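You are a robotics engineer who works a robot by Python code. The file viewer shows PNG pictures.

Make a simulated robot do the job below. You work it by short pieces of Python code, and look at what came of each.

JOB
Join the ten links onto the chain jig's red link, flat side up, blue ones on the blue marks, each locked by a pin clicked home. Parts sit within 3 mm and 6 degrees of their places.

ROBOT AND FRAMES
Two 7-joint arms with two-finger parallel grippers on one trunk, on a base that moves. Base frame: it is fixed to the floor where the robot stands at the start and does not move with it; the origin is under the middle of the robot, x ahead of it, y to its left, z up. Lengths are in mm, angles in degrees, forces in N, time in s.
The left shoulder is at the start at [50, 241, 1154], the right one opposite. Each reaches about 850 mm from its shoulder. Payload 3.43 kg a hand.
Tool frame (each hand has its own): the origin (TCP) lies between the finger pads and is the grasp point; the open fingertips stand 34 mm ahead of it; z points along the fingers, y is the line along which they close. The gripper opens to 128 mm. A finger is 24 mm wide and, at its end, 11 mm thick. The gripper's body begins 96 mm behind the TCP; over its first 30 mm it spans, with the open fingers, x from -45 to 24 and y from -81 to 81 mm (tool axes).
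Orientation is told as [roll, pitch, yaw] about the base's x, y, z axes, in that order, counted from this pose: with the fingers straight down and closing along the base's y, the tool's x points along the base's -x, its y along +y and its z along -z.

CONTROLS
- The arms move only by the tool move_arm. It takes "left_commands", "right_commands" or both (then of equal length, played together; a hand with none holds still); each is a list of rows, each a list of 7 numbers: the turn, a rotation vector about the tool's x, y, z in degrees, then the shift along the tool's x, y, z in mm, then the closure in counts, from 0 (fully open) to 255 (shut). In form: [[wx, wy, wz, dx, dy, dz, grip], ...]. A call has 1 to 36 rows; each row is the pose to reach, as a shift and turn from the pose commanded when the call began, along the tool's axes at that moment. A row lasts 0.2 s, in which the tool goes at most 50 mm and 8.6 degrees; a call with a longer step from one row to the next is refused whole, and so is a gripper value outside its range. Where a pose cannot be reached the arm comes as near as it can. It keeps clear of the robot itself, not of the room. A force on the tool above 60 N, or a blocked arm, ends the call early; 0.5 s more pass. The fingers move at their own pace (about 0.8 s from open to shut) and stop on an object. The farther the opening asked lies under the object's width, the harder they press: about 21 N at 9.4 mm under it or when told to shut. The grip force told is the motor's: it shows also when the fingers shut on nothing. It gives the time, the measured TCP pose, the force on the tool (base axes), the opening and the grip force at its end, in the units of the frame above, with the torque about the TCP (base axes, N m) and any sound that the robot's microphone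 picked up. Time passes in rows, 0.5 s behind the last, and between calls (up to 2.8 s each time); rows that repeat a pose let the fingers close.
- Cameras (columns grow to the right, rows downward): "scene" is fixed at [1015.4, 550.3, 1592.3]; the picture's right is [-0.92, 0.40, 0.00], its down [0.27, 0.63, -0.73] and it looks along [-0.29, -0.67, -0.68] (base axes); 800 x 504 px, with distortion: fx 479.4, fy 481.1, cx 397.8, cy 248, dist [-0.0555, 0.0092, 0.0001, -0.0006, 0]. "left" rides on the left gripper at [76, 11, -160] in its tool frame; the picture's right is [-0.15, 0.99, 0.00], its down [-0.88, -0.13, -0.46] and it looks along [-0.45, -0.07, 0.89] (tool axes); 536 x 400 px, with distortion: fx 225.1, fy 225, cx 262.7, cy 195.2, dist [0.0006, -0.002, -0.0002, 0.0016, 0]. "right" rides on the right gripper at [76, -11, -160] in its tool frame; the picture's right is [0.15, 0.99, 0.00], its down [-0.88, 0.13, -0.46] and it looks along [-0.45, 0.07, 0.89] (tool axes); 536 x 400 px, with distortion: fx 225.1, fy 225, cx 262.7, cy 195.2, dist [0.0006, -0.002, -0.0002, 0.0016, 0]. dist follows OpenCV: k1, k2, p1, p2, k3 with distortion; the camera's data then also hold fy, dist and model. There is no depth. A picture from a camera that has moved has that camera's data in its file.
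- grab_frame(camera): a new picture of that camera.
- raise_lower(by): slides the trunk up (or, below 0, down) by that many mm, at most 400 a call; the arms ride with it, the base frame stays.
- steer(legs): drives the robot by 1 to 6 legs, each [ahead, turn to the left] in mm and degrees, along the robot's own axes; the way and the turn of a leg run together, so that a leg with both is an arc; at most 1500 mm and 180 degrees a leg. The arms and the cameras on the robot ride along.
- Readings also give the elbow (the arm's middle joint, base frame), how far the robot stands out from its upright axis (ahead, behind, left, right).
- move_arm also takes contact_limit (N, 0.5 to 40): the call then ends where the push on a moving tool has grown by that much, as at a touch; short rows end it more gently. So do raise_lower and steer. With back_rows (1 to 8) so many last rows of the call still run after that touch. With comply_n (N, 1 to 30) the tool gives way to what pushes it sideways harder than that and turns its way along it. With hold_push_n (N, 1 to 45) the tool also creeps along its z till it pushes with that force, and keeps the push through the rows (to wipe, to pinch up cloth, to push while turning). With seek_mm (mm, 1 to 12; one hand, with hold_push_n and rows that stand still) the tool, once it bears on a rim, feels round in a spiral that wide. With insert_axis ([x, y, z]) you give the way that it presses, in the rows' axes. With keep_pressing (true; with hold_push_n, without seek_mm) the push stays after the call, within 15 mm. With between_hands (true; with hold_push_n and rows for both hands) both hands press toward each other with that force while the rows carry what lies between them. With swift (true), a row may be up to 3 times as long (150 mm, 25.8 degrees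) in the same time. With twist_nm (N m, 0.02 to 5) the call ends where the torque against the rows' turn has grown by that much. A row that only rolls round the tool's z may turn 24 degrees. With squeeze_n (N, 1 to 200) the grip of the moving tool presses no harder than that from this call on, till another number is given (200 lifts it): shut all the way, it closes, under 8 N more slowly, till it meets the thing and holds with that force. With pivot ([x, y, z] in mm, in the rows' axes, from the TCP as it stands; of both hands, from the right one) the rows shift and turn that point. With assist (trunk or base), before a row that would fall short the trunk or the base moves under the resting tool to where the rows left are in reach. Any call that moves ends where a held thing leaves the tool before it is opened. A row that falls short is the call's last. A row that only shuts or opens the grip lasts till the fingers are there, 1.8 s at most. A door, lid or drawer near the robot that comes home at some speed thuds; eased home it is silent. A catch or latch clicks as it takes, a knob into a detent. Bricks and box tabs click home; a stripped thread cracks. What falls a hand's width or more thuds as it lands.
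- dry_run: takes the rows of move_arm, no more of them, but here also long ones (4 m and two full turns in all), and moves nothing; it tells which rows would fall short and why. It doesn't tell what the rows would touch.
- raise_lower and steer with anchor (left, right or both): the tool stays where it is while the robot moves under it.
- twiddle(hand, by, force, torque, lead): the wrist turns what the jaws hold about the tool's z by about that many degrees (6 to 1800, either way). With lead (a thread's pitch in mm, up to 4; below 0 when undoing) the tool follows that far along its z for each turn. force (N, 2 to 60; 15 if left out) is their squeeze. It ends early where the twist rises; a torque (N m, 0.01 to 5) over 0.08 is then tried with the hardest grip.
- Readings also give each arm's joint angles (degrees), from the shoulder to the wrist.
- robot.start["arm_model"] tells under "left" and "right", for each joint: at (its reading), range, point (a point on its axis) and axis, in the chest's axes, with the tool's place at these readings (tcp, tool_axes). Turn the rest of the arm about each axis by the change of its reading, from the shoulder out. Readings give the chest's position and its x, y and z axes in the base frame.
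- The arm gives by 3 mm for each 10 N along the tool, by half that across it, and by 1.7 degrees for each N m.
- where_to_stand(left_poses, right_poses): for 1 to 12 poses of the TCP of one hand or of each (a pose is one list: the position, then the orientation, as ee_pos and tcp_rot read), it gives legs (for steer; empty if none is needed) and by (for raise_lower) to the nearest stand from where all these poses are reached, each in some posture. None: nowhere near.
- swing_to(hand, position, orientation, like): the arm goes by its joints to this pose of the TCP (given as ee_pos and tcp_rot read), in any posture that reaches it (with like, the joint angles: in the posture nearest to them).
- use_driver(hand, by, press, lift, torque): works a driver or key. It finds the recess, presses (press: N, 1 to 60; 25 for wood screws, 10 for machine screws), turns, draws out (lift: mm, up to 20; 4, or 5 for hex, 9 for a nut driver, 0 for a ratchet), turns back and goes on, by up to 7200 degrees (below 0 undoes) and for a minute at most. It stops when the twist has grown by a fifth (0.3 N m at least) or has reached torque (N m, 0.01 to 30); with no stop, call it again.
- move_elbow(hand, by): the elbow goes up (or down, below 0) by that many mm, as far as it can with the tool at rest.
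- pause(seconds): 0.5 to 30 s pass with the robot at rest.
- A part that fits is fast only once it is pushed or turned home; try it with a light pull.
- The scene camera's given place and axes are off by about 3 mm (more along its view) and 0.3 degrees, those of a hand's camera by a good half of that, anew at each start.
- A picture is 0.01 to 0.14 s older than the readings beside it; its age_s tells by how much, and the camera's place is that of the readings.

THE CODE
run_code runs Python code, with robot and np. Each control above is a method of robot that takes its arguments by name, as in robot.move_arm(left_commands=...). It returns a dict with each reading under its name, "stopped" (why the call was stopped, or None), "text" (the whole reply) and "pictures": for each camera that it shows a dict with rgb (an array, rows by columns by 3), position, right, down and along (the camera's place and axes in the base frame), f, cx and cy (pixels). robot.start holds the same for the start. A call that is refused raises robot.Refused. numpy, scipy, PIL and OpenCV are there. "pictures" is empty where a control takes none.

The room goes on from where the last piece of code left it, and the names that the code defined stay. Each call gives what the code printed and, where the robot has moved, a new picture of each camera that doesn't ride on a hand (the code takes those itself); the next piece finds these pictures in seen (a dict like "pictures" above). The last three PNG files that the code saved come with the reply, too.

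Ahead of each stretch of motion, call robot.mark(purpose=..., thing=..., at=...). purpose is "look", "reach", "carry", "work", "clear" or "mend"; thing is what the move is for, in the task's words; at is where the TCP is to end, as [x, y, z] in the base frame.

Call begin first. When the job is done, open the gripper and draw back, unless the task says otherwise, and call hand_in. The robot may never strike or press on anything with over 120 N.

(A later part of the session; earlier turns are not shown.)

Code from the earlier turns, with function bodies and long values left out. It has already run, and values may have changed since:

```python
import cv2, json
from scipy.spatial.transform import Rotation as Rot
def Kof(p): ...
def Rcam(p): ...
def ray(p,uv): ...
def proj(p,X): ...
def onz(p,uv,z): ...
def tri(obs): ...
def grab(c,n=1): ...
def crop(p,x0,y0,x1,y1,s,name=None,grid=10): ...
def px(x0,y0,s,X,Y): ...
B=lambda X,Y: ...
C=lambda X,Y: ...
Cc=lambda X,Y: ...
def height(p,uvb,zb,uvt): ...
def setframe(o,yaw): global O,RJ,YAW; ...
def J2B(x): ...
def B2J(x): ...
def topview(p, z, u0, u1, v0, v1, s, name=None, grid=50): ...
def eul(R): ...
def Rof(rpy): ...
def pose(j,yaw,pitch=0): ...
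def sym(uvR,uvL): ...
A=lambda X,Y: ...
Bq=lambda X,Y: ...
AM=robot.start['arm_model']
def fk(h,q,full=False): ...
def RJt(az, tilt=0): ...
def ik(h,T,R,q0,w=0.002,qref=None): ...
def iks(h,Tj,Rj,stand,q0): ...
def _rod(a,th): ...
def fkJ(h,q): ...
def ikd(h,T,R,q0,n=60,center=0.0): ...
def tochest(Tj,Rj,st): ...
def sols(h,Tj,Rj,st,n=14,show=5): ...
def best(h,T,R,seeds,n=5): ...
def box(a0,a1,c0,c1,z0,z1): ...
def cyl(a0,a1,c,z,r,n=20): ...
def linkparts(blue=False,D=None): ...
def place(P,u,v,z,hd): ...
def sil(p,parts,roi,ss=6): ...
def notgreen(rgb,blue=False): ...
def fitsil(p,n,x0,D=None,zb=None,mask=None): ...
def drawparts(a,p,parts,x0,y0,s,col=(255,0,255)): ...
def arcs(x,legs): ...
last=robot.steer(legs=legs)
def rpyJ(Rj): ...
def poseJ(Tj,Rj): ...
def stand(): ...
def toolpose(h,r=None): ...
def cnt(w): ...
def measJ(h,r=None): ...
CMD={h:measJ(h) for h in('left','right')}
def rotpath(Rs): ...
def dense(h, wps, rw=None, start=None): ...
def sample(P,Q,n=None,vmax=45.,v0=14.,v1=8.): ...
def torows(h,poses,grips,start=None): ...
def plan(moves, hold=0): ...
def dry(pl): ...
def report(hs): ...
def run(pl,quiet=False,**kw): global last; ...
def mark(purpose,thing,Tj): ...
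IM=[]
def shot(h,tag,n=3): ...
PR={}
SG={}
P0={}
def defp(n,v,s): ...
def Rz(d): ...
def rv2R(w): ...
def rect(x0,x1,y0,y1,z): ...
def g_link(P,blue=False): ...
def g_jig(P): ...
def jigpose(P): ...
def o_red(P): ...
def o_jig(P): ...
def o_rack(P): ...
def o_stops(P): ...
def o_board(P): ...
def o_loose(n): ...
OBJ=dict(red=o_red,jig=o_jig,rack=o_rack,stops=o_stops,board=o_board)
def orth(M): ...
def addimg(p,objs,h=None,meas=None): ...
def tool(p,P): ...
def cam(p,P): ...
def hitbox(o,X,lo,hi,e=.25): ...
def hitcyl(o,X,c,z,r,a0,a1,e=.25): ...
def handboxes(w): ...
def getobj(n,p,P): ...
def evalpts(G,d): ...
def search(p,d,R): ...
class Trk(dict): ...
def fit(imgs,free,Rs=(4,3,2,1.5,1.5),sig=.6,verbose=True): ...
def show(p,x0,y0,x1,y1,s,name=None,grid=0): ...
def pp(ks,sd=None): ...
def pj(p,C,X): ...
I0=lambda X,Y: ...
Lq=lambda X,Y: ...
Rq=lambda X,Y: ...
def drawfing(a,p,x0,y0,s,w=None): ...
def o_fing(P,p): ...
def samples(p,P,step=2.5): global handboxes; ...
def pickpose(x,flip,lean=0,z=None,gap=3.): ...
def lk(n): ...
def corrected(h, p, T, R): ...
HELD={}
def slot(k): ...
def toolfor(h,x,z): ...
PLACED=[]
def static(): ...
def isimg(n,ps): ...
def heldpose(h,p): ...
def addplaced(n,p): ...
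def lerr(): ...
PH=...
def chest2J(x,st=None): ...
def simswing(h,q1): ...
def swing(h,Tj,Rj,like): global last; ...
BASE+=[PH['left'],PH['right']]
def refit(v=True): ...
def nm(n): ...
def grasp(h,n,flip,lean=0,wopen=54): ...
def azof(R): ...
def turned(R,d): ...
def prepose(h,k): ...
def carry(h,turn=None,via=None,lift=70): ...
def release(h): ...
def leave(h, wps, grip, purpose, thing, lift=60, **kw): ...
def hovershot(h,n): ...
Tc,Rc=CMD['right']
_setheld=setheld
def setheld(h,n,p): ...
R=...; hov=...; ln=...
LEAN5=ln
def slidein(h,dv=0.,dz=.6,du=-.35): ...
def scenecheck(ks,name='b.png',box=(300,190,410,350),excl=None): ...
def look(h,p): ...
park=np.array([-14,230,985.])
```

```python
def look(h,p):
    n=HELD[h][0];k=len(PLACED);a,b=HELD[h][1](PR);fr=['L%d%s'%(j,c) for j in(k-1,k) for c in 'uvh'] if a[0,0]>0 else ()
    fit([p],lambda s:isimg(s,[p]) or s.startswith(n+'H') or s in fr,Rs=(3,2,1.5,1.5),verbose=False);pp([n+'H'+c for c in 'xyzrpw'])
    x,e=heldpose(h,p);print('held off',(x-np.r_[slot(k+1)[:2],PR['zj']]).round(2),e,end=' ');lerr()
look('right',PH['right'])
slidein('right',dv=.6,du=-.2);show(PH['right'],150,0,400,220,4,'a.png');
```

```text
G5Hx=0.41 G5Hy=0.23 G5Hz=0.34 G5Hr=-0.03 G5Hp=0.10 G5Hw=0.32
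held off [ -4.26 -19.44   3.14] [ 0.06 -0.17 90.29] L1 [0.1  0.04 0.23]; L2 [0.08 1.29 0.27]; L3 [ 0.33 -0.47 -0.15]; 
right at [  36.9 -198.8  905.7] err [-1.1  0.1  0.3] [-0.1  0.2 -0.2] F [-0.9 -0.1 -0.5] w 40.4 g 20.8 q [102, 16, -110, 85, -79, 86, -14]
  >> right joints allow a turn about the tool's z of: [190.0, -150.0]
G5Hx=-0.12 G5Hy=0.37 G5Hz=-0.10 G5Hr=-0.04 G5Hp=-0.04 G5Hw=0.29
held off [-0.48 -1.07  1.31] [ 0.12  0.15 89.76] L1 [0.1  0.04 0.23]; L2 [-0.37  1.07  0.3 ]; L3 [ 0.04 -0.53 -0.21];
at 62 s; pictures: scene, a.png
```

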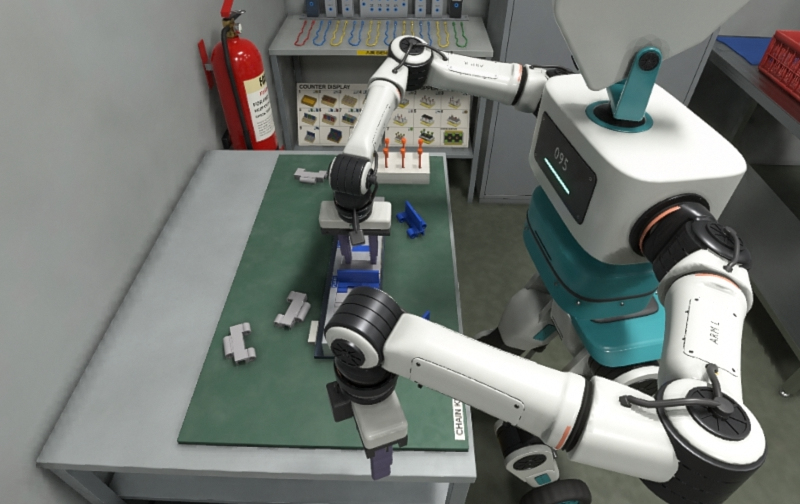

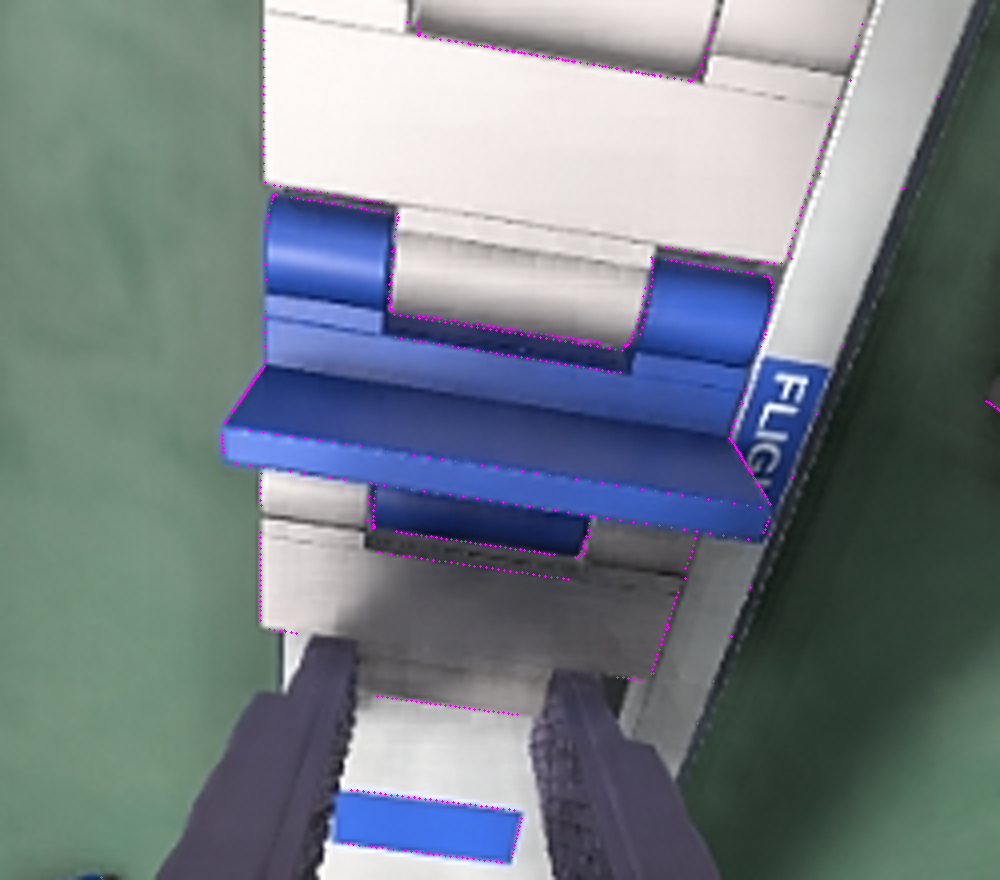

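```python
def nudge(h,d):
    n=HELD[h][0];k=len(PLACED)+1;Tc,Rc=CMD[h];d=np.array(d,float);mark('carry',nm(n),Tc+d)
    run({h:([(Tc+d*[.7,.7,.4],Rc),(Tc+d,Rc)],[255.,255.])})
    p=shot(h,'set%d'%k);addimg(p,static()+[n+'held']);PH[h]=p;look(h,p)
nudge('right',[.2,2.1,-1.0]);show(PH['right'],150,0,400,220,3,'a.png');
```

```text
right at [  37.1 -196.1  904.2] err [-1.1  0.7 -0.2] [-0.1  0.1 -0.1] F [-0.1 -0.  -0.5] w 40.4 g 20.8 q [102, 16, -110, 85, -79, 86, -14]
  >> right joints allow a turn about the tool's z of: [190.0, -150.0]
G5Hx=0.06 G5Hy=0.13 G5Hz=0.21 G5Hr=-0.01 G5Hp=-0.08 G5Hw=0.00
held off [-0.06  2.24  0.98] [ 0.1   0.14 89.5 ] L1 [0.1  0.04 0.23]; L2 [ 0.03  1.17 -0.16]; L3 [-0.   -0.99 -1.03];
at 63 s; pictures: scene, a.png
```

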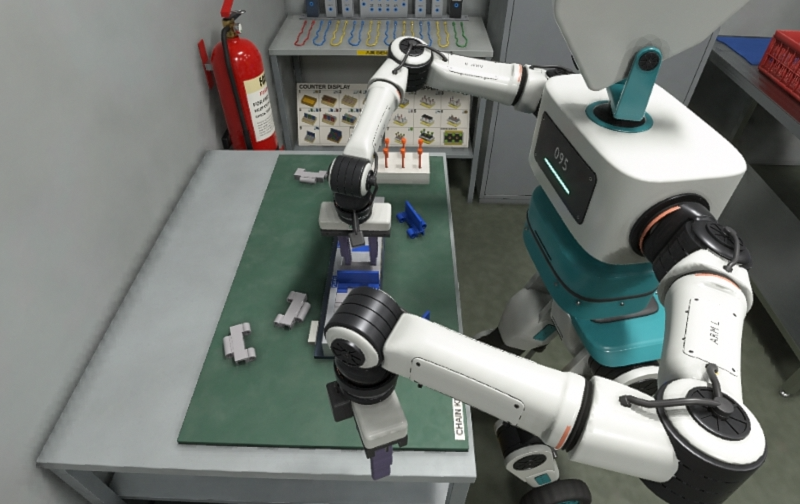

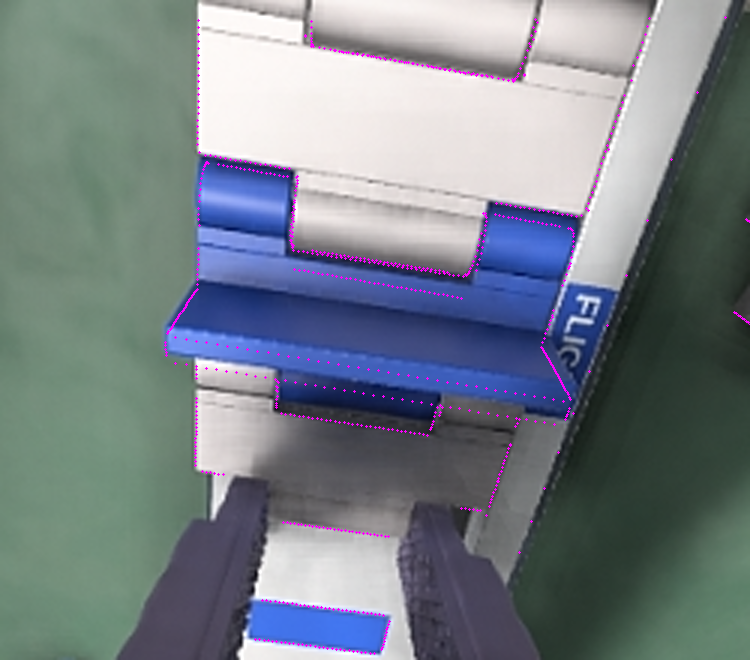

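```python
for k,dv in((1,.55),(2,1.15),(3,1.7)):
    for c,v in zip('uvh',slot(k)+[0,dv,0]): PR['L%d%s'%(k,c)]=v;P0['L%d%s'%(k,c)]=v
look('right',PH['right'])
def release(h):
    p=PH[h];k=len(PLACED)+1;x,e=heldpose(h,p);off=x-np.r_[slot(k)[:2],PR['zj']];F=RJ.T@np.array(last[h+'_wrist_force'])
    prev=PR['L%dv'%(k-1)]-slot(k-1)[1];want=prev+np.clip(-prev,-.4,.2)
    d=np.array([-.5*off[0]+.15*min(0,F[0]+.7),np.clip(.6*(want-off[1]),-.25,1.5),-off[2]+.15]);Tc,Rc=CMD[h];T=Tc+d;print('set down by',d.round(2));LASTOFF[0]=off[1]+d[1]
    return [(T,Rc),(T,Rc)],[255.,cnt(51)]
LASTOFF=[0]
def addplaced(n,p):
    k=len(PLACED)+1;PLACED.append(n);x=slot(k)+[0,LASTOFF[0],0]
    for c,v,s in zip('uvh',x,(1,1.5,1)): defp('L%d%s'%(k,c),v,s)
    OBJ['L%d'%k]=lambda P,k=k,n=n:(g_link(P,n[0]=='B'),(Rz(P['L%dh'%k]),np.array([P['L%du'%k],P['L%dv'%k],P['zj']])))
T,R=pickpose(lk('G6'),0);hov=T+[0,0,52];Tc,Rc=CMD['right']
if leave('right',[((Tc+hov)/2+[0,0,65],RJt(-5)),(hov+[-10,15,45],turned(R,12)),(hov,R)],cnt(58),'reach','grey link',lift=65):
    p=hovershot('right','G6');show(p,0,0,536,260,2.5,'b.png')
```

```text
G5Hx=0.05 G5Hy=0.18 G5Hz=0.19 G5Hr=-0.02 G5Hp=-0.08 G5Hw=0.09
held off [-0.2   2.67  1.04] [ 0.09  0.27 89.45] L1 [0.   0.55 0.  ]; L2 [ 0.14  1.64 -0.3 ]; L3 [ 0.15  2.19 -0.21]; 
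set down by [ 0.1  -0.25 -0.89]
dry(29 rows): every row is in reach
right at [ 208.7 -541.8  918.8] err [ 0.5  0.2 -0.3] [-0.3  0.  -0. ] F [-0.7  0.3  0.1] w 57.8 g 0.1 q [102, 42, -121, 42, -67, 81, 106]
  >> right joints allow a turn about the tool's z of: [70.0, -280.0]
n 386 medres 0.16
G6u=204.89 G6v=-565.02 G6h=-99.28
at 70 s; pictures: scene, b.png
```

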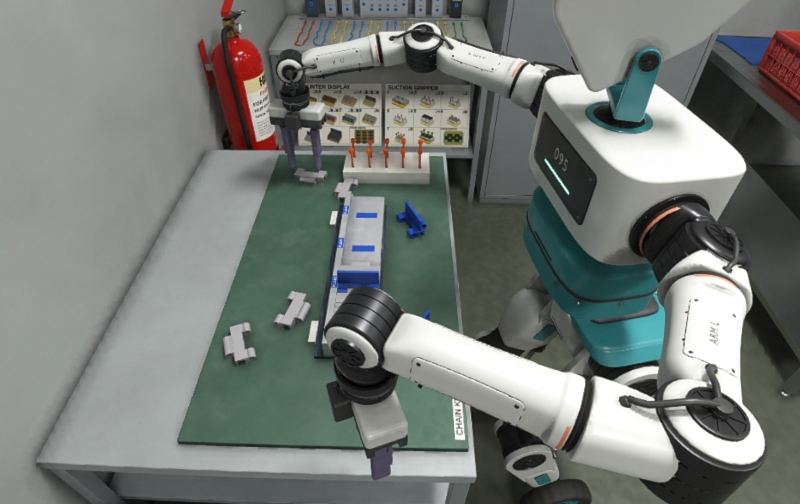

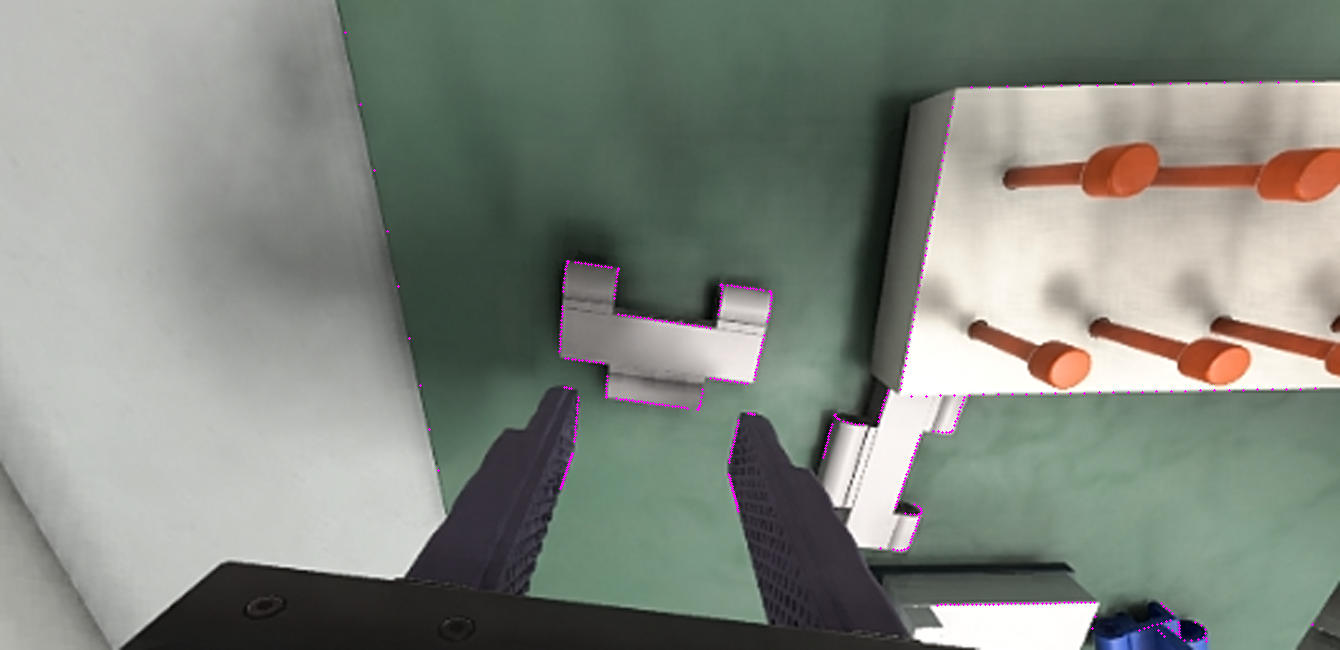

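```python
BASE+=[q for q in IM if q['tag'] in('G5hover','G6hover')]
for q in BASE: q['objs']=[o for o in q['objs'] if not o.startswith('L')]
refit();pp(['G6u','G6v','G6h','G7u','G7v','G7h','ku','kv','ky','kz','kw'])
if grasp('right','G6',0) and carry('right',turn=189.3): show(PH['right'],150,0,400,220,3.5,'a.png')
```

```text
n 6042 medres 0.14
W=82.79 p=38.16 r=7.78 b=20.59 wc=41.02 wo=20.16 H=15.34 fh=31.87 ft=5.17 zb=830.53 zj=865.46 ju=-2.80 jv=8.13 jy=0.03 jw=81.46 ru=39.73 rv=-35.14 mu=39.47 mv=-149.56
left0=0.05(0.20) left1=-0.95(0.16) left2=0.96(0.36) left3=-0.01(0.05) left4=0.10(0.04) left5=-0.10(0.04)
right0=-0.18(0.24) right1=0.10(0.16) right2=-1.45(0.40) right3=-0.16(0.06) right4=0.09(0.05) right5=0.06(0.04)
G6u=205.66 G6v=-564.92 G6h=-99.07 G7u=103.07 G7v=-505.63 G7h=171.89 ku=-118.35 kv=-597.78 ky=-0.11 kz=865.69 kw=230.38
right at [ 211.5 -541.1  868.1] err [ 2.1 -0.3  0.4] [-0.   0.2  0.1] F [-0.3 -0.3  0.2] w 40.7 g 21.0 q [95, 40, -120, 40, -66, 77, 104]
  >> right joints allow a turn about the tool's z of: [70.0, -270.0]
n 273 medres 0.15
in hand [23.52  0.   36.62]
dry(26 rows): every row is in reach
right at [  34.3 -260.5  907.7] err [-0.3  0.7  0.5] [0.1 0.  0. ] F [ 1.2 -0.  -0.5] w 40.7 g 20.9 q [105, 36, -111, 101, -80, 76, -19]
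  >> right joints allow a turn about the tool's z of: [200.0, -150.0]
G6Hx=-0.06 G6Hy=0.11 G6Hz=-0.10 G6Hr=0.00 G6Hp=0.04 G6Hw=-0.44
held off [ -3.79 -20.73   4.8 ] [ 0.01 -0.   89.58] L1 [-0.29  0.45 -0.09]; L2 [-0.21  1.53 -0.39]; L3 [-0.15  2.36 -0.39]; L4 [0.18 2.53 0.18];
at 78 s; pictures: scene, a.png
```

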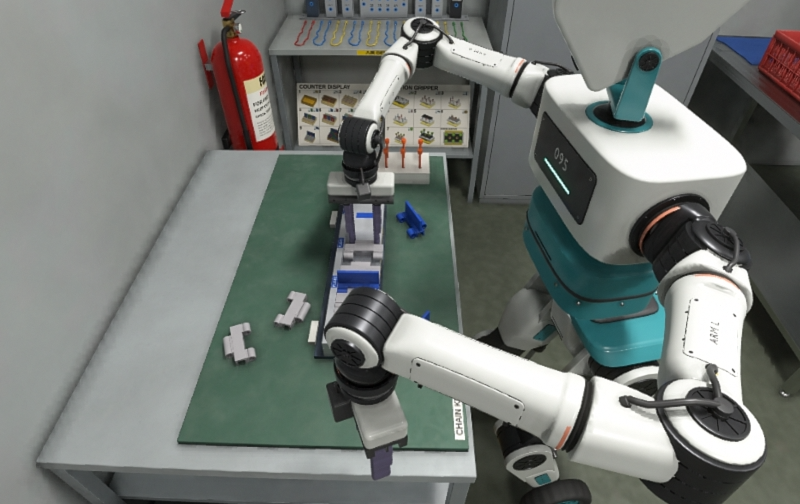

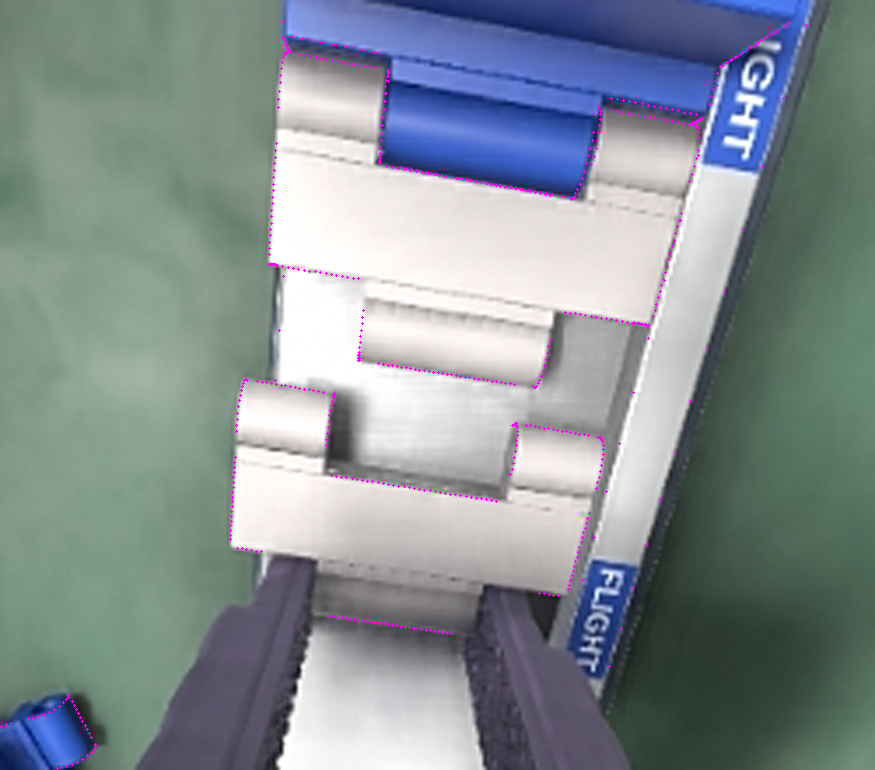

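```python
def prevoff():
    k=len(PLACED);return PR['L%dv'%k]-slot(k)[1]
slidein('right',dv=prevoff()-.4,du=-.1);show(PH['right'],150,0,400,220,3,'a.png');
```

```text
right at [  39.  -238.3  904.6] err [ 0.6 -0.   1.7] [-0.1  0.1 -0. ] F [-3.5 -0.6  0.2] w 40.7 g 21.1 q [103, 32, -110, 97, -80, 76, -19]
  >> right joints allow a turn about the tool's z of: [200.0, -150.0]
G6Hx=0.11 G6Hy=-0.22 G6Hz=0.32 G6Hr=0.00 G6Hp=0.03 G6Hw=-0.28
held off [-0.04  2.79  1.93] [ 0.16  0.06 90.18] L1 [-0.29  0.45 -0.09]; L2 [-0.21  1.53 -0.39]; L3 [0.46 2.31 0.4 ]; L4 [-0.08  2.81 -0.04];
at 79 s; pictures: scene, a.png
```

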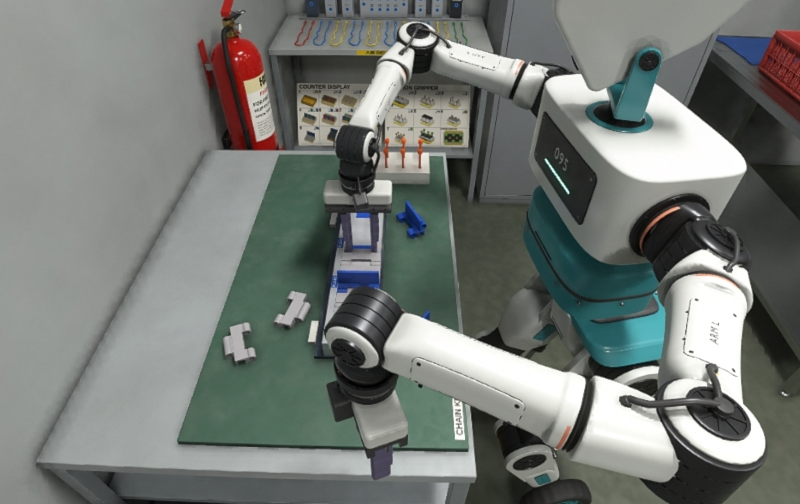

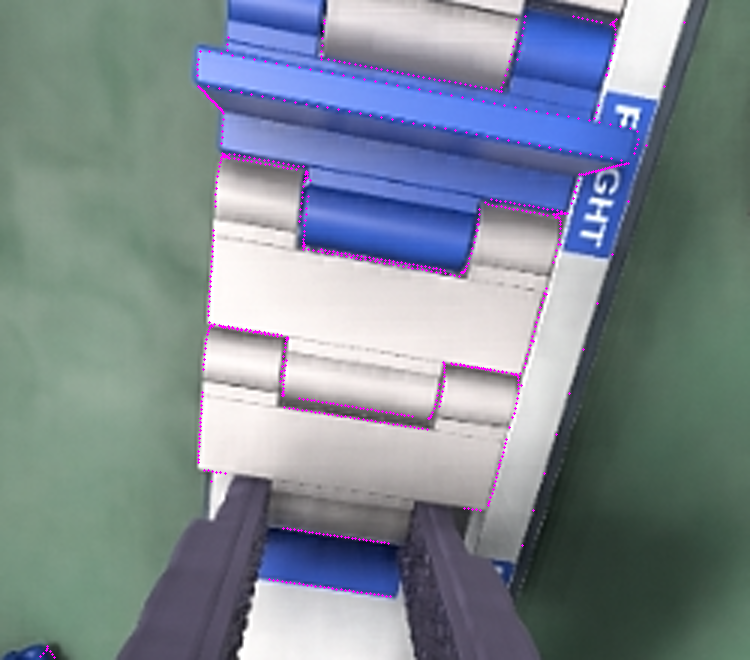

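```python
T,R=pickpose(lk('B3'),0);hov=T+[0,0,62];Tc,Rc=CMD['right']
if leave('right',[(hov+[10,15,40],turned(R,8)),(hov,R)],cnt(58),'reach','blue link',lift=62):
    p=hovershot('right','B3');show(p,0,0,536,260,2,'b.png')
    if grasp('right','B3',0) and carry('right'): show(PH['right'],150,0,400,220,3.5,'a.png')
```

```text
set down by [-0.4  -0.23 -1.78]
dry(14 rows): every row is in reach
right at [ -95.4 -383.9  929.4] err [ 0.5  0.3 -0.1] [-0.   0.1  0.1] F [-0.2  0.5  0.2] w 57.8 g 0.0 q [118, 68, -118, 136, -84, 82, 50]
  >> right joints allow a turn about the tool's z of: [120.0, -220.0]
n 476 medres 0.15
B3u=-74.63 B3v=-374.47 B3h=25.15
right at [ -96.6 -383.7  867.5] err [0.6 0.2 0.1] [ 0.  -0.1  0. ] F [ 1.2  0.2 -0.1] w 41.1 g 21.1 q [109, 67, -124, 136, -97, 73, 52]
  >> right joints allow a turn about the tool's z of: [120.0, -220.0]
n 280 medres 0.25
in hand [24.74  0.   36.26]
dry(12 rows): every row is in reach
right at [  33.9 -300.5  905.1] err [-0.7  0.4 -1.5] [-0.  -0.3  0.1] F [ 0.5  0.3 -0.8] w 41.1 g 20.8 q [106, 43, -113, 104, -81, 76, -23]
  >> right joints allow a turn about the tool's z of: [200.0, -150.0]
B3Hx=0.40 B3Hy=-0.23 B3Hz=-0.15 B3Hr=0.03 B3Hp=-0.26 B3Hw=-0.50
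held off [ -3.23 -20.68   3.7 ] [-0.23 -0.19 89.7 ] L1 [-0.29  0.45 -0.09]; L2 [-0.21  1.53 -0.39]; L3 [0.46 2.31 0.4 ]; L4 [-0.16  2.74  0.3 ]; L5 [0.4  3.16 0.02];
at 88 s; pictures: scene, b.png, a.png
```

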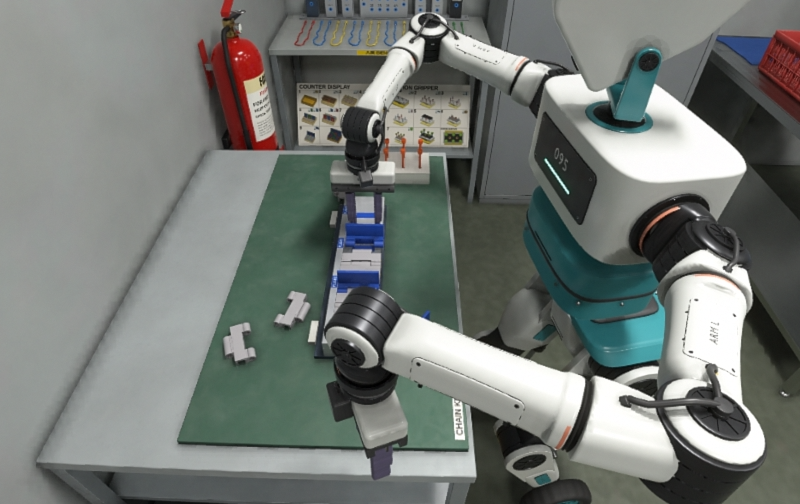

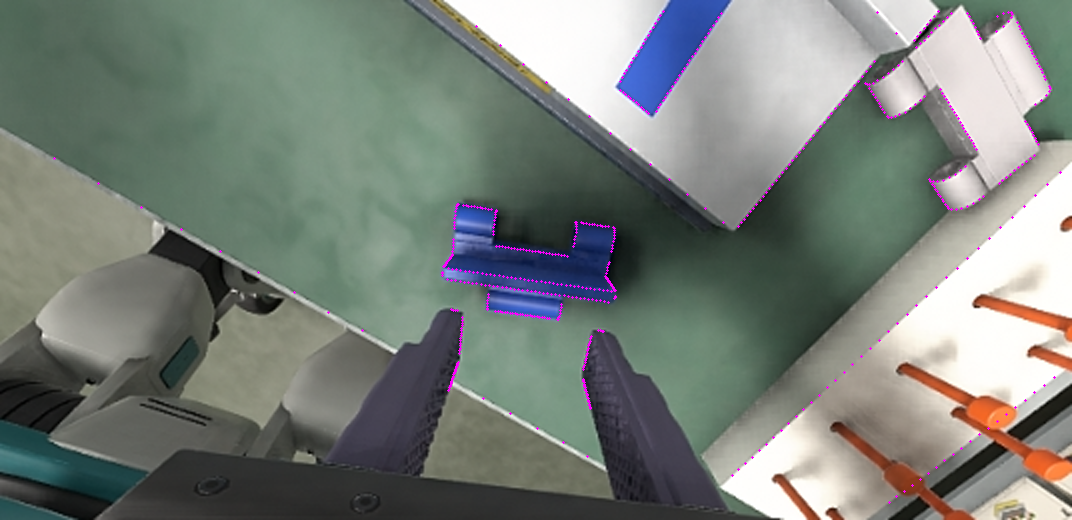

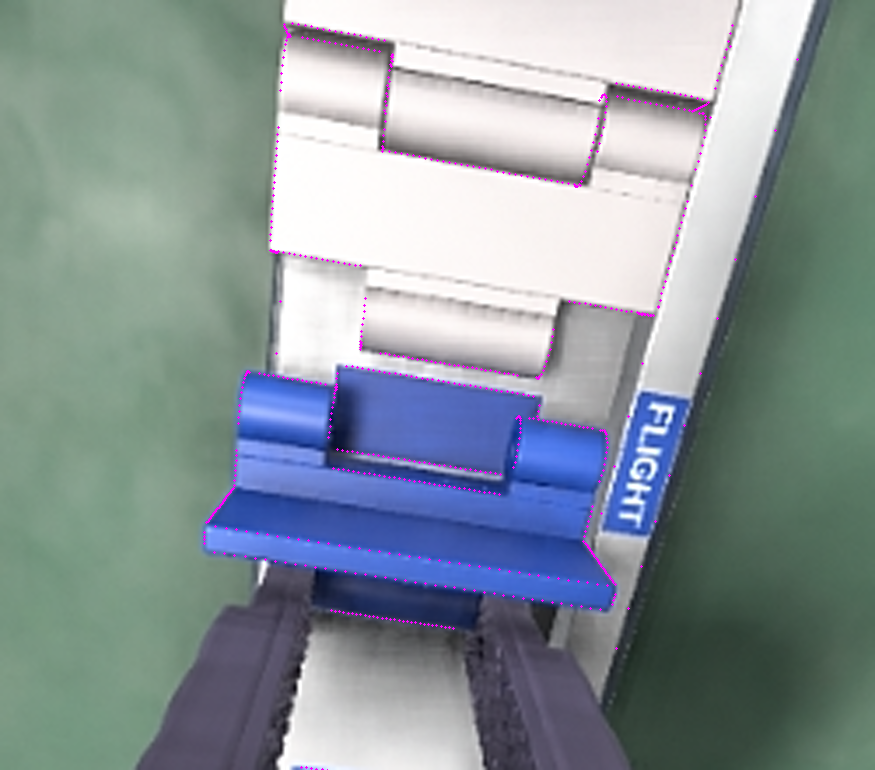

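```python
slidein('right',dv=prevoff()-.7,du=-.3);show(PH['right'],150,0,400,220,3,'a.png')
def toolray(p,uv):
    C=cam(p,PR);T,R=tool(p,PR);n=cv2.undistortPoints(np.array([[uv]],float),Kof(p),np.array(p['dist'],float))[0,0];return R.T@(C[0]-T),R.T@C[1]@np.array([n[0],n[1],1.])
for X,Y in((1110,268),(1045,270),(1160,330),(1230,440),(70,408),(135,392),(965,150)):
    o,d=toolray(IM[0],px(190,140,8,X,Y));x=o+d*(11.7-o[0])/d[0];print(x[2].round(1),(abs(x[1])-IM[0]['w']/2).round(1))
q=[q for q in IM if q['tag']=='B3hover'][0];BASE.append(q);q['objs']=[o for o in q['objs'] if not o.startswith('L')]
keep=dict(PR);fit([q],lambda n:isimg(n,[q]) or n in('G7u','G7v','G7h'));pp(['G7u','G7v','G7h']);PR.update(keep)
Rr=Rz(PR['ky']);corner=Rr@[PR['kw'],PR['kl']/2,0]+[PR['ku'],PR['kv'],PR['kz']];print(corner)
T,R=pickpose(lk('G7'),0);print('rack corner in tool',R.T@(corner-T))
```

```text
right at [  37.1 -277.2  904. ] err [-0.7  0.4  0.4] [ 0.1 -0.3 -0.2] F [ 0.1 -0.7 -0.3] w 41.1 g 21.3 q [105, 39, -112, 102, -81, 75, -21]
  >> right joints allow a turn about the tool's z of: [200.0, -150.0]
B3Hx=0.38 B3Hy=-0.27 B3Hz=-0.18 B3Hr=0.00 B3Hp=-0.25 B3Hw=-0.30
held off [0.27 3.46 1.67] [-0.29 -0.13 89.88] L1 [-0.29  0.45 -0.09]; L2 [-0.21  1.53 -0.39]; L3 [0.46 2.31 0.4 ]; L4 [ 0.33  2.34 -0.12]; L5 [ 0.39  3.21 -0.17]; 
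-11.2 15.8
-9.7 10.5
-25.0 16.3
-44.4 15.8
-11.2 15.5
-9.5 9.8
24.7 9.9
n 476 medres 0.16
G7u=103.00 G7v=-505.74 G7h=171.83
[ 112.12 -547.98  865.69]
rack corner in tool [  9.06 -40.65   1.85]
at 89 s; pictures: scene, a.png
```

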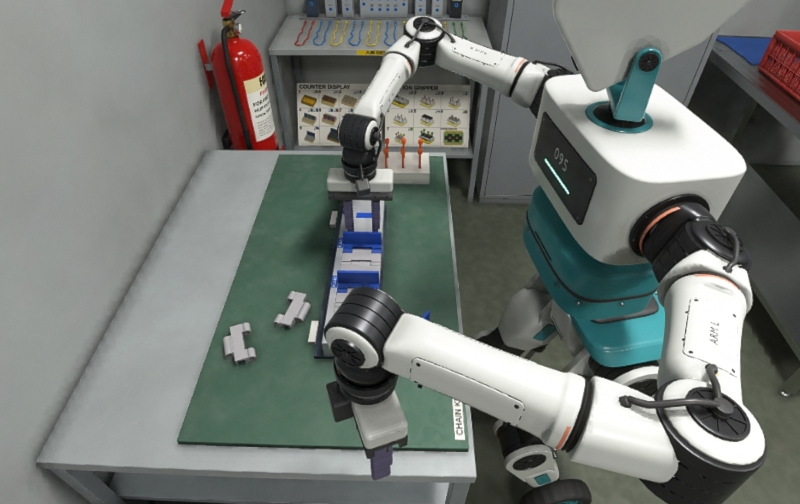

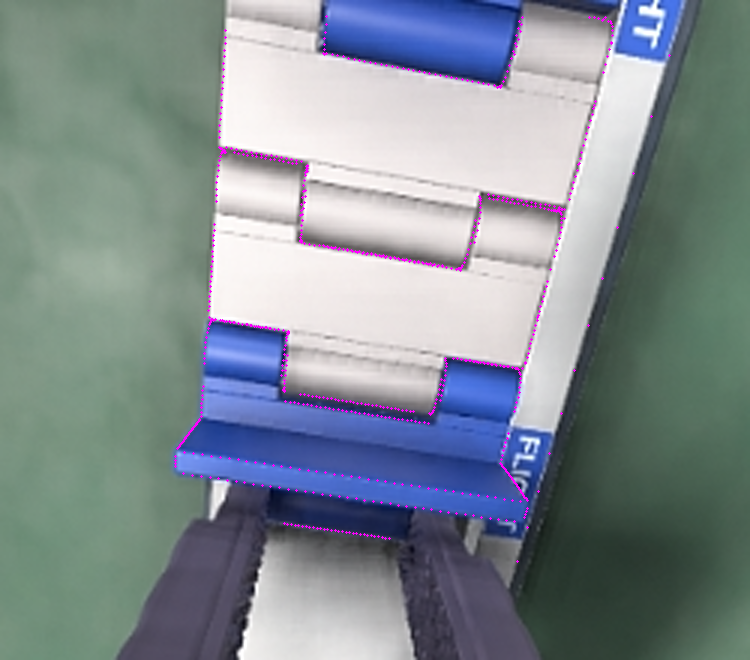

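```python
T,R=pickpose(lk('G7'),0);hov=T+[0,0,56];Tc,Rc=CMD['right']
if leave('right',[(hov+[-12,35,50],turned(R,-12)),(hov,R)],cnt(50),'reach','grey link',lift=68):
    p=hovershot('right','G7');show(p,60,0,460,260,3,'b.png')
```

```text
set down by [-0.14 -0.25 -1.52]
dry(16 rows): every row is in reach
right at [ 125.9 -508.7  923.1] err [-0.9  0.3 -0.4] [ 0.1 -0.  -0. ] F [ 0.8  0.  -0.3] w 50.6 g 0.1 q [104, 59, -110, 79, -81, 84, -144]
  >> right joints allow a turn about the tool's z of: [320.0, -20.0]
n 395 medres 0.15
G7u=103.10 G7v=-505.56 G7h=171.92
at 93 s; pictures: scene, b.png
```

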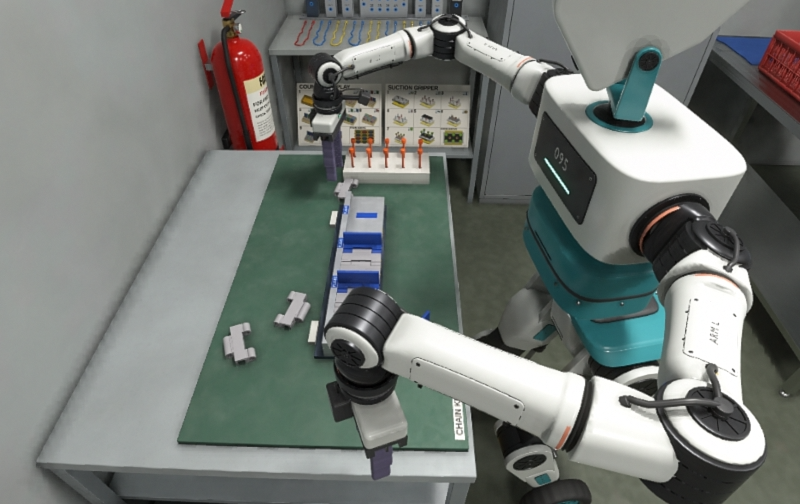

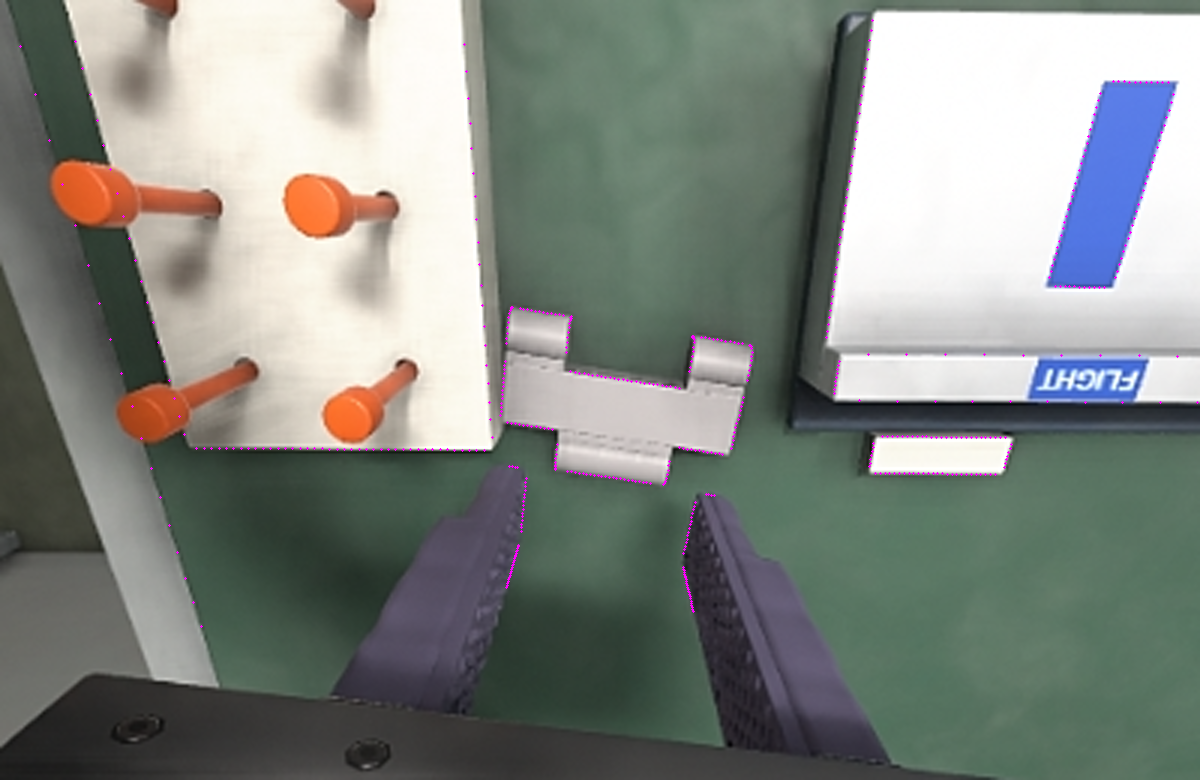

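```python
BASE.append(PH['right']);PH['right']['objs']=[o for o in PH['right']['objs'] if not o.startswith('L')]
PR['G7v']+=1.5;PR['G7u']+=.2
def carry(h,turn=None,via=None,lift=70,first=None):
    n=HELD[h][0];k=len(PLACED)+1;Tc,Rc=CMD[h];T,R=prepose(h,k);T=T+[0,prevoff(),0]
    d=(azof(R)-azof(Rc)+180)%360-180 if turn is None else turn
    A_=Tc+[0,0,lift]+(0 if first is None else np.array(first));B_=T+[0,-5,max(48,A_[2]-T[2])]
    wps=[(A_,turned(Rc,d*.03)),((A_+B_)/2 if via is None else via,turned(Rc,d*.5)),(B_,turned(R,-d*.06)),(T,R)]
    pl=plan({h:dict(wps=wps,rw=25,v1=5)})
    if 'every row' not in dry(pl): return False
    mark('carry',nm(n),T);run(pl)
    p=shot(h,'pre%d'%k);addimg(p,static()+[n+'held']);PH[h]=p;look(h,p);return True
if grasp('right','G7',0,wopen=50) and carry('right',lift=85,first=[4,7,0]): show(PH['right'],150,0,400,220,3.5,'a.png')
```

```text
right at [ 128.2 -505.2  866.9] err [ 0.5  1.  -0.8] [ 0.2 -0.1 -0.1] F [-0.  -0.2 -0.6] w 40.7 g 20.8 q [98, 58, -111, 78, -83, 76, -144]
  >> right joints allow a turn about the tool's z of: [320.0, -20.0]
n 356 medres 0.20
in hand [24.26  0.   35.86]
dry(14 rows): every row is in reach
right at [  35.9 -335.3  904.9] err [ 1.3 -0.2 -1.5] [0.2 0.1 0. ] F [-0.8 -1.1 -0.8] w 40.8 g 20.7 q [107, 49, -114, 105, -82, 77, -26]
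  >> right joints allow a turn about the tool's z of: [200.0, -140.0]
G7Hx=-0.07 G7Hy=0.40 G7Hz=-0.09 G7Hr=0.01 G7Hp=0.02 G7Hw=1.02
held off [ -2.45 -16.67   4.17] [ 0.11 -0.36 91.02] L1 [-0.29  0.45 -0.09]; L2 [-0.21  1.53 -0.39]; L3 [0.46 2.31 0.4 ]; L4 [ 0.33  2.34 -0.12]; L5 [-0.09  3.72  0.11]; L6 [ 0.22  3.04 -0.62];
at 99 s; pictures: scene, a.png
```

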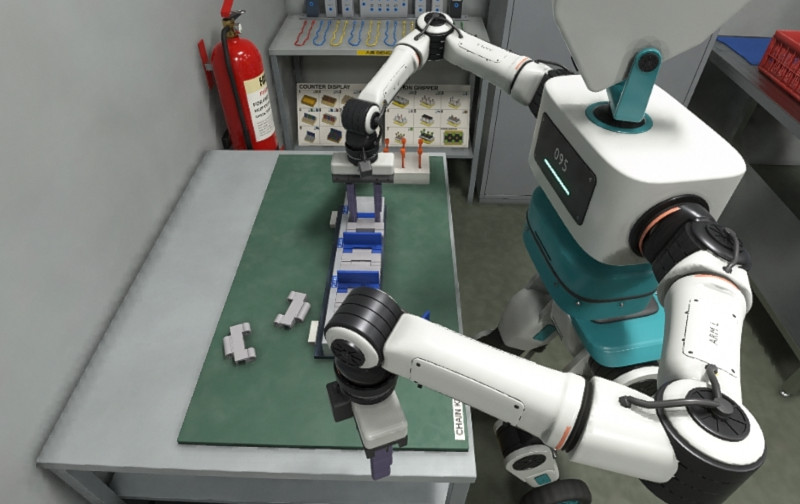

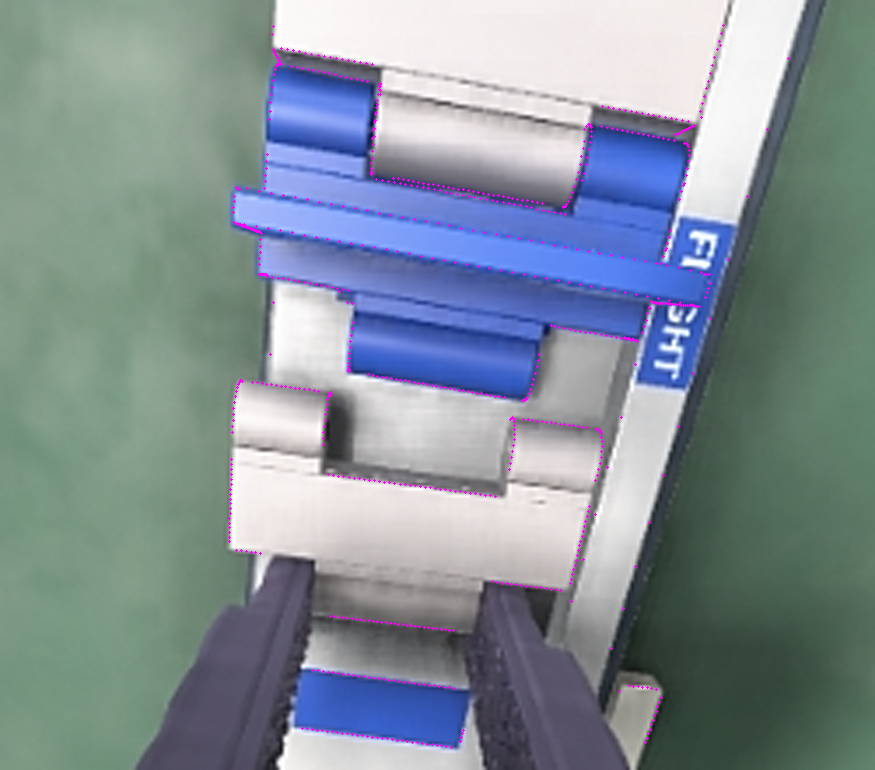

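```python
slidein('right',dv=prevoff()+.1,du=-.3);show(PH['right'],150,0,400,220,3,'a.png')
def simpath(h,P,Q,q0,st,step=12):
    lo,hi=np.array(AM[h]['range']).T;q=np.array(q0,float);mm=1e9;me=0;qs=[];dq=0
    for i in list(range(0,len(P),step))+[len(P)-1]:
        q1,e,_=ikd(h,*tochest(P[i],Q[i],st),q,27,.25);dq=max(dq,np.abs(q1-q).max() if qs else 0);q=q1;me=max(me,e);mm=min(mm,np.minimum(q-lo,hi-q).min());qs.append(q)
    return np.array(qs),mm,me,dq
for st in((-615,-143,0,1154),(-600,-290,15,1154)):
  for (u,v,vk,psi) in((-95,-573,-46,45),(-95,-573,-46,60),(88,-573,-200,30),(88,-623,-390,20),(88,-623,-390,45),(-95,-623,-240,45)):
    Ri=RJt(180,-30);Ti=np.array([-125,vk,897.]);Rp=RJt(psi,60);Tp=np.array([u,v,907.])-34*Rp[:,2]+12*Rp[:,0]
    q0,e,_=ikd('right',*tochest(Ti,Ri,st),[100,10,-105,100,-90,70,-100],60,10)
    P,Q=dense('right',[(Ti+[0,-30,60],Ri),(Tp+[0,0,70],Rp),(Tp,Rp)],start=(Ti,Ri))
    qs,mm,me,dq=simpath('right',P,Q,q0,st);print(st[:3],u,v,vk,psi,'margin %.0f err %.0f dq %.0f'%(mm,me,dq),qs[0].round().astype(int),qs[-1].round().astype(int),'min|q6| %.0f'%np.abs(qs[:,5]).min())
```

```text
right at [  37.  -314.3  904.5] err [0.7 0.7 1.5] [-0.1  0.2  0. ] F [ 0.4  0.5 -0.6] w 40.8 g 21.3 q [106, 45, -113, 104, -82, 77, -23]
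  >> right joints allow a turn about the tool's z of: [200.0, -150.0]
G7Hx=-0.11 G7Hy=0.50 G7Hz=-0.15 G7Hr=0.02 G7Hp=0.03 G7Hw=0.81
held off [-1.25  3.4   2.01] [ 0.2   0.24 89.86] L1 [-0.29  0.45 -0.09]; L2 [-0.21  1.53 -0.39]; L3 [0.46 2.31 0.4 ]; L4 [ 0.33  2.34 -0.12]; L5 [-0.2   3.8  -0.04]; L6 [ 0.17  3.35 -0.34]; 
(-615, -143, 0) -95 -573 -46 45 margin 17 err 0 dq 3 [  97   -6 -107   87 -113   76  -81] [ 68  89 -86  85 -23  46 -87] min|q6| 46
(-615, -143, 0) -95 -573 -46 60 margin 17 err 0 dq 2 [  97   -6 -107   87 -113   76  -81] [ 67  78 -81  65 -26  69 -94] min|q6| 63
(-615, -143, 0) 88 -573 -200 30 margin 28 err 0 dq 2 [  98   23 -109  112 -120   74  -83] [ 67  60 -70  56 -49  40 -62] min|q6| 40
(-615, -143, 0) 88 -623 -390 20 margin 20 err 0 dq 2 [  91   60 -102  123 -124   68 -109] [ 67  63 -73  59 -53  32 -53] min|q6| 32
(-615, -143, 0) 88 -623 -390 45 margin 2 err 70 dq 20 [  91   60 -102  123 -124   68 -109] [ 64  41  -9  24 -97  83 -83] min|q6| 68
(-615, -143, 0) -95 -623 -240 45 margin 24 err 0 dq 2 [  97   31 -108  116 -122   74  -87] [ 69  86 -87  73 -21  55 -91] min|q6| 55
(-600, -290, 15) -95 -573 -46 45 margin 8 err 0 dq 3 [  94  -15 -105   68 -110   81  -78] [  91  116 -111  120  -46   25  -65] min|q6| 25
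(-600, -290, 15) -95 -573 -46 60 margin 8 err 0 dq 3 [  94  -15 -105   68 -110   81  -78] [  84  108 -105  107  -27   42  -87] min|q6| 42
(-600, -290, 15) 88 -573 -200 30 margin 24 err 0 dq 2 [ 101   12 -111  106 -113   79  -66] [ 71  86 -88  98 -81  13 -14] min|q6| 13
(-600, -290, 15) 88 -623 -390 20 margin 8 err 0 dq 3 [  95   52 -108  133 -127   82  -79] [  70   90  -89  100 -115   13   24] min|q6| 13
(-600, -290, 15) 88 -623 -390 45 margin 8 err 0 dq 3 [  95   52 -108  133 -127   82  -79] [ 68  84 -85  75 -26  38 -78] min|q6| 38
(-600, -290, 15) -95 -623 -240 45 margin 13 err 0 dq 3 [ 101   19 -112  113 -116   80  -66] [  94  119 -112  112  -39   35  -74] min|q6| 35
at 100 s; pictures: scene, a.png
```

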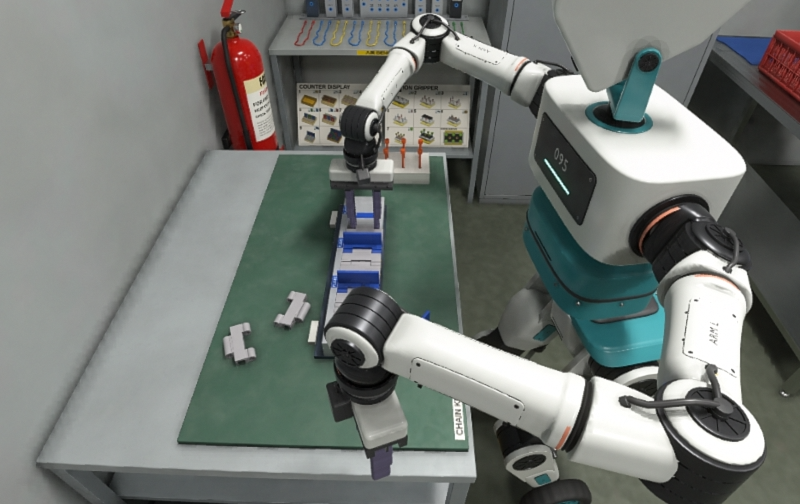

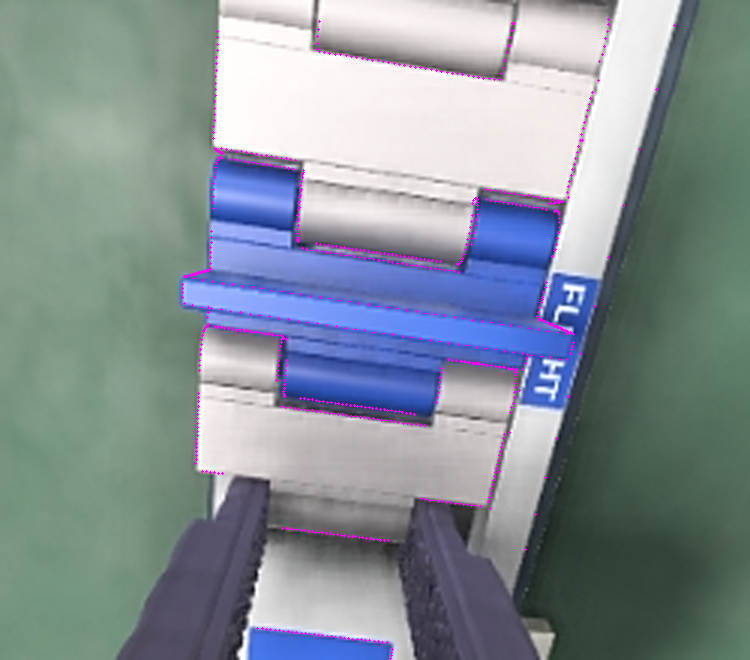

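```python
st=stand();park=chest2J(np.array([503,-447,0.]));park[2]=1010;Rp=RJt(45+st[2],60)
_release=release
def release(h):
    ps,gs=_release(h);x,e=heldpose(h,PH[h]);du=x[0]-slot(len(PLACED)+1)[0]
    if du<-.6: ps=[(T+[-.25*du,0,0],R) for T,R in ps]
    return ps,gs
if leave('right',[(park,Rp)],cnt(34),'clear','grey link',lift=75):
    def drive(legs):
        global last
        s0=stand();last=robot.steer(legs=legs);print('stopped',last['stopped'],np.round(stand(),1))
        for h in CMD: CMD[h]=measJ(h)
        report(['left','right'])
    T,R=pickpose(lk('G3'),1);mark('reach','grey link',T+[0,0,118])
    drive([[0,-35.]])
```

```text
set down by [ 0.62 -0.25 -1.86]
dry(15 rows): every row is in reach
right at [ 122.5 -531.7 1010.1] err [ 0.2 -0.6  0.1] [-0.  -0.2 -0.1] F [ 0.4 -0.1  0.3] w 33.9 g 0.1 q [100, 92, -104, 88, -35, 52, -71]
  >> right joints allow a turn about the tool's z of: [240.0, -100.0]
stopped None [-451.3 -180.2  -24.4 1152.6]
left at [142.6 -91.4 987.5] err [0. 0. 0.] [0. 0. 0.] F [-0.5  1.  -0.2] w 58.1 g 0.0 q [106, 53, -101, 88, -81, 93, -135]
right at [-176.9 -795.7 1010.4] err [0. 0. 0.] [0. 0. 0.] F [-0.  -1.1  0.1] w 33.9 g 0.0 q [100, 92, -104, 88, -35, 52, -71]
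at 106 s; pictures: scene
```

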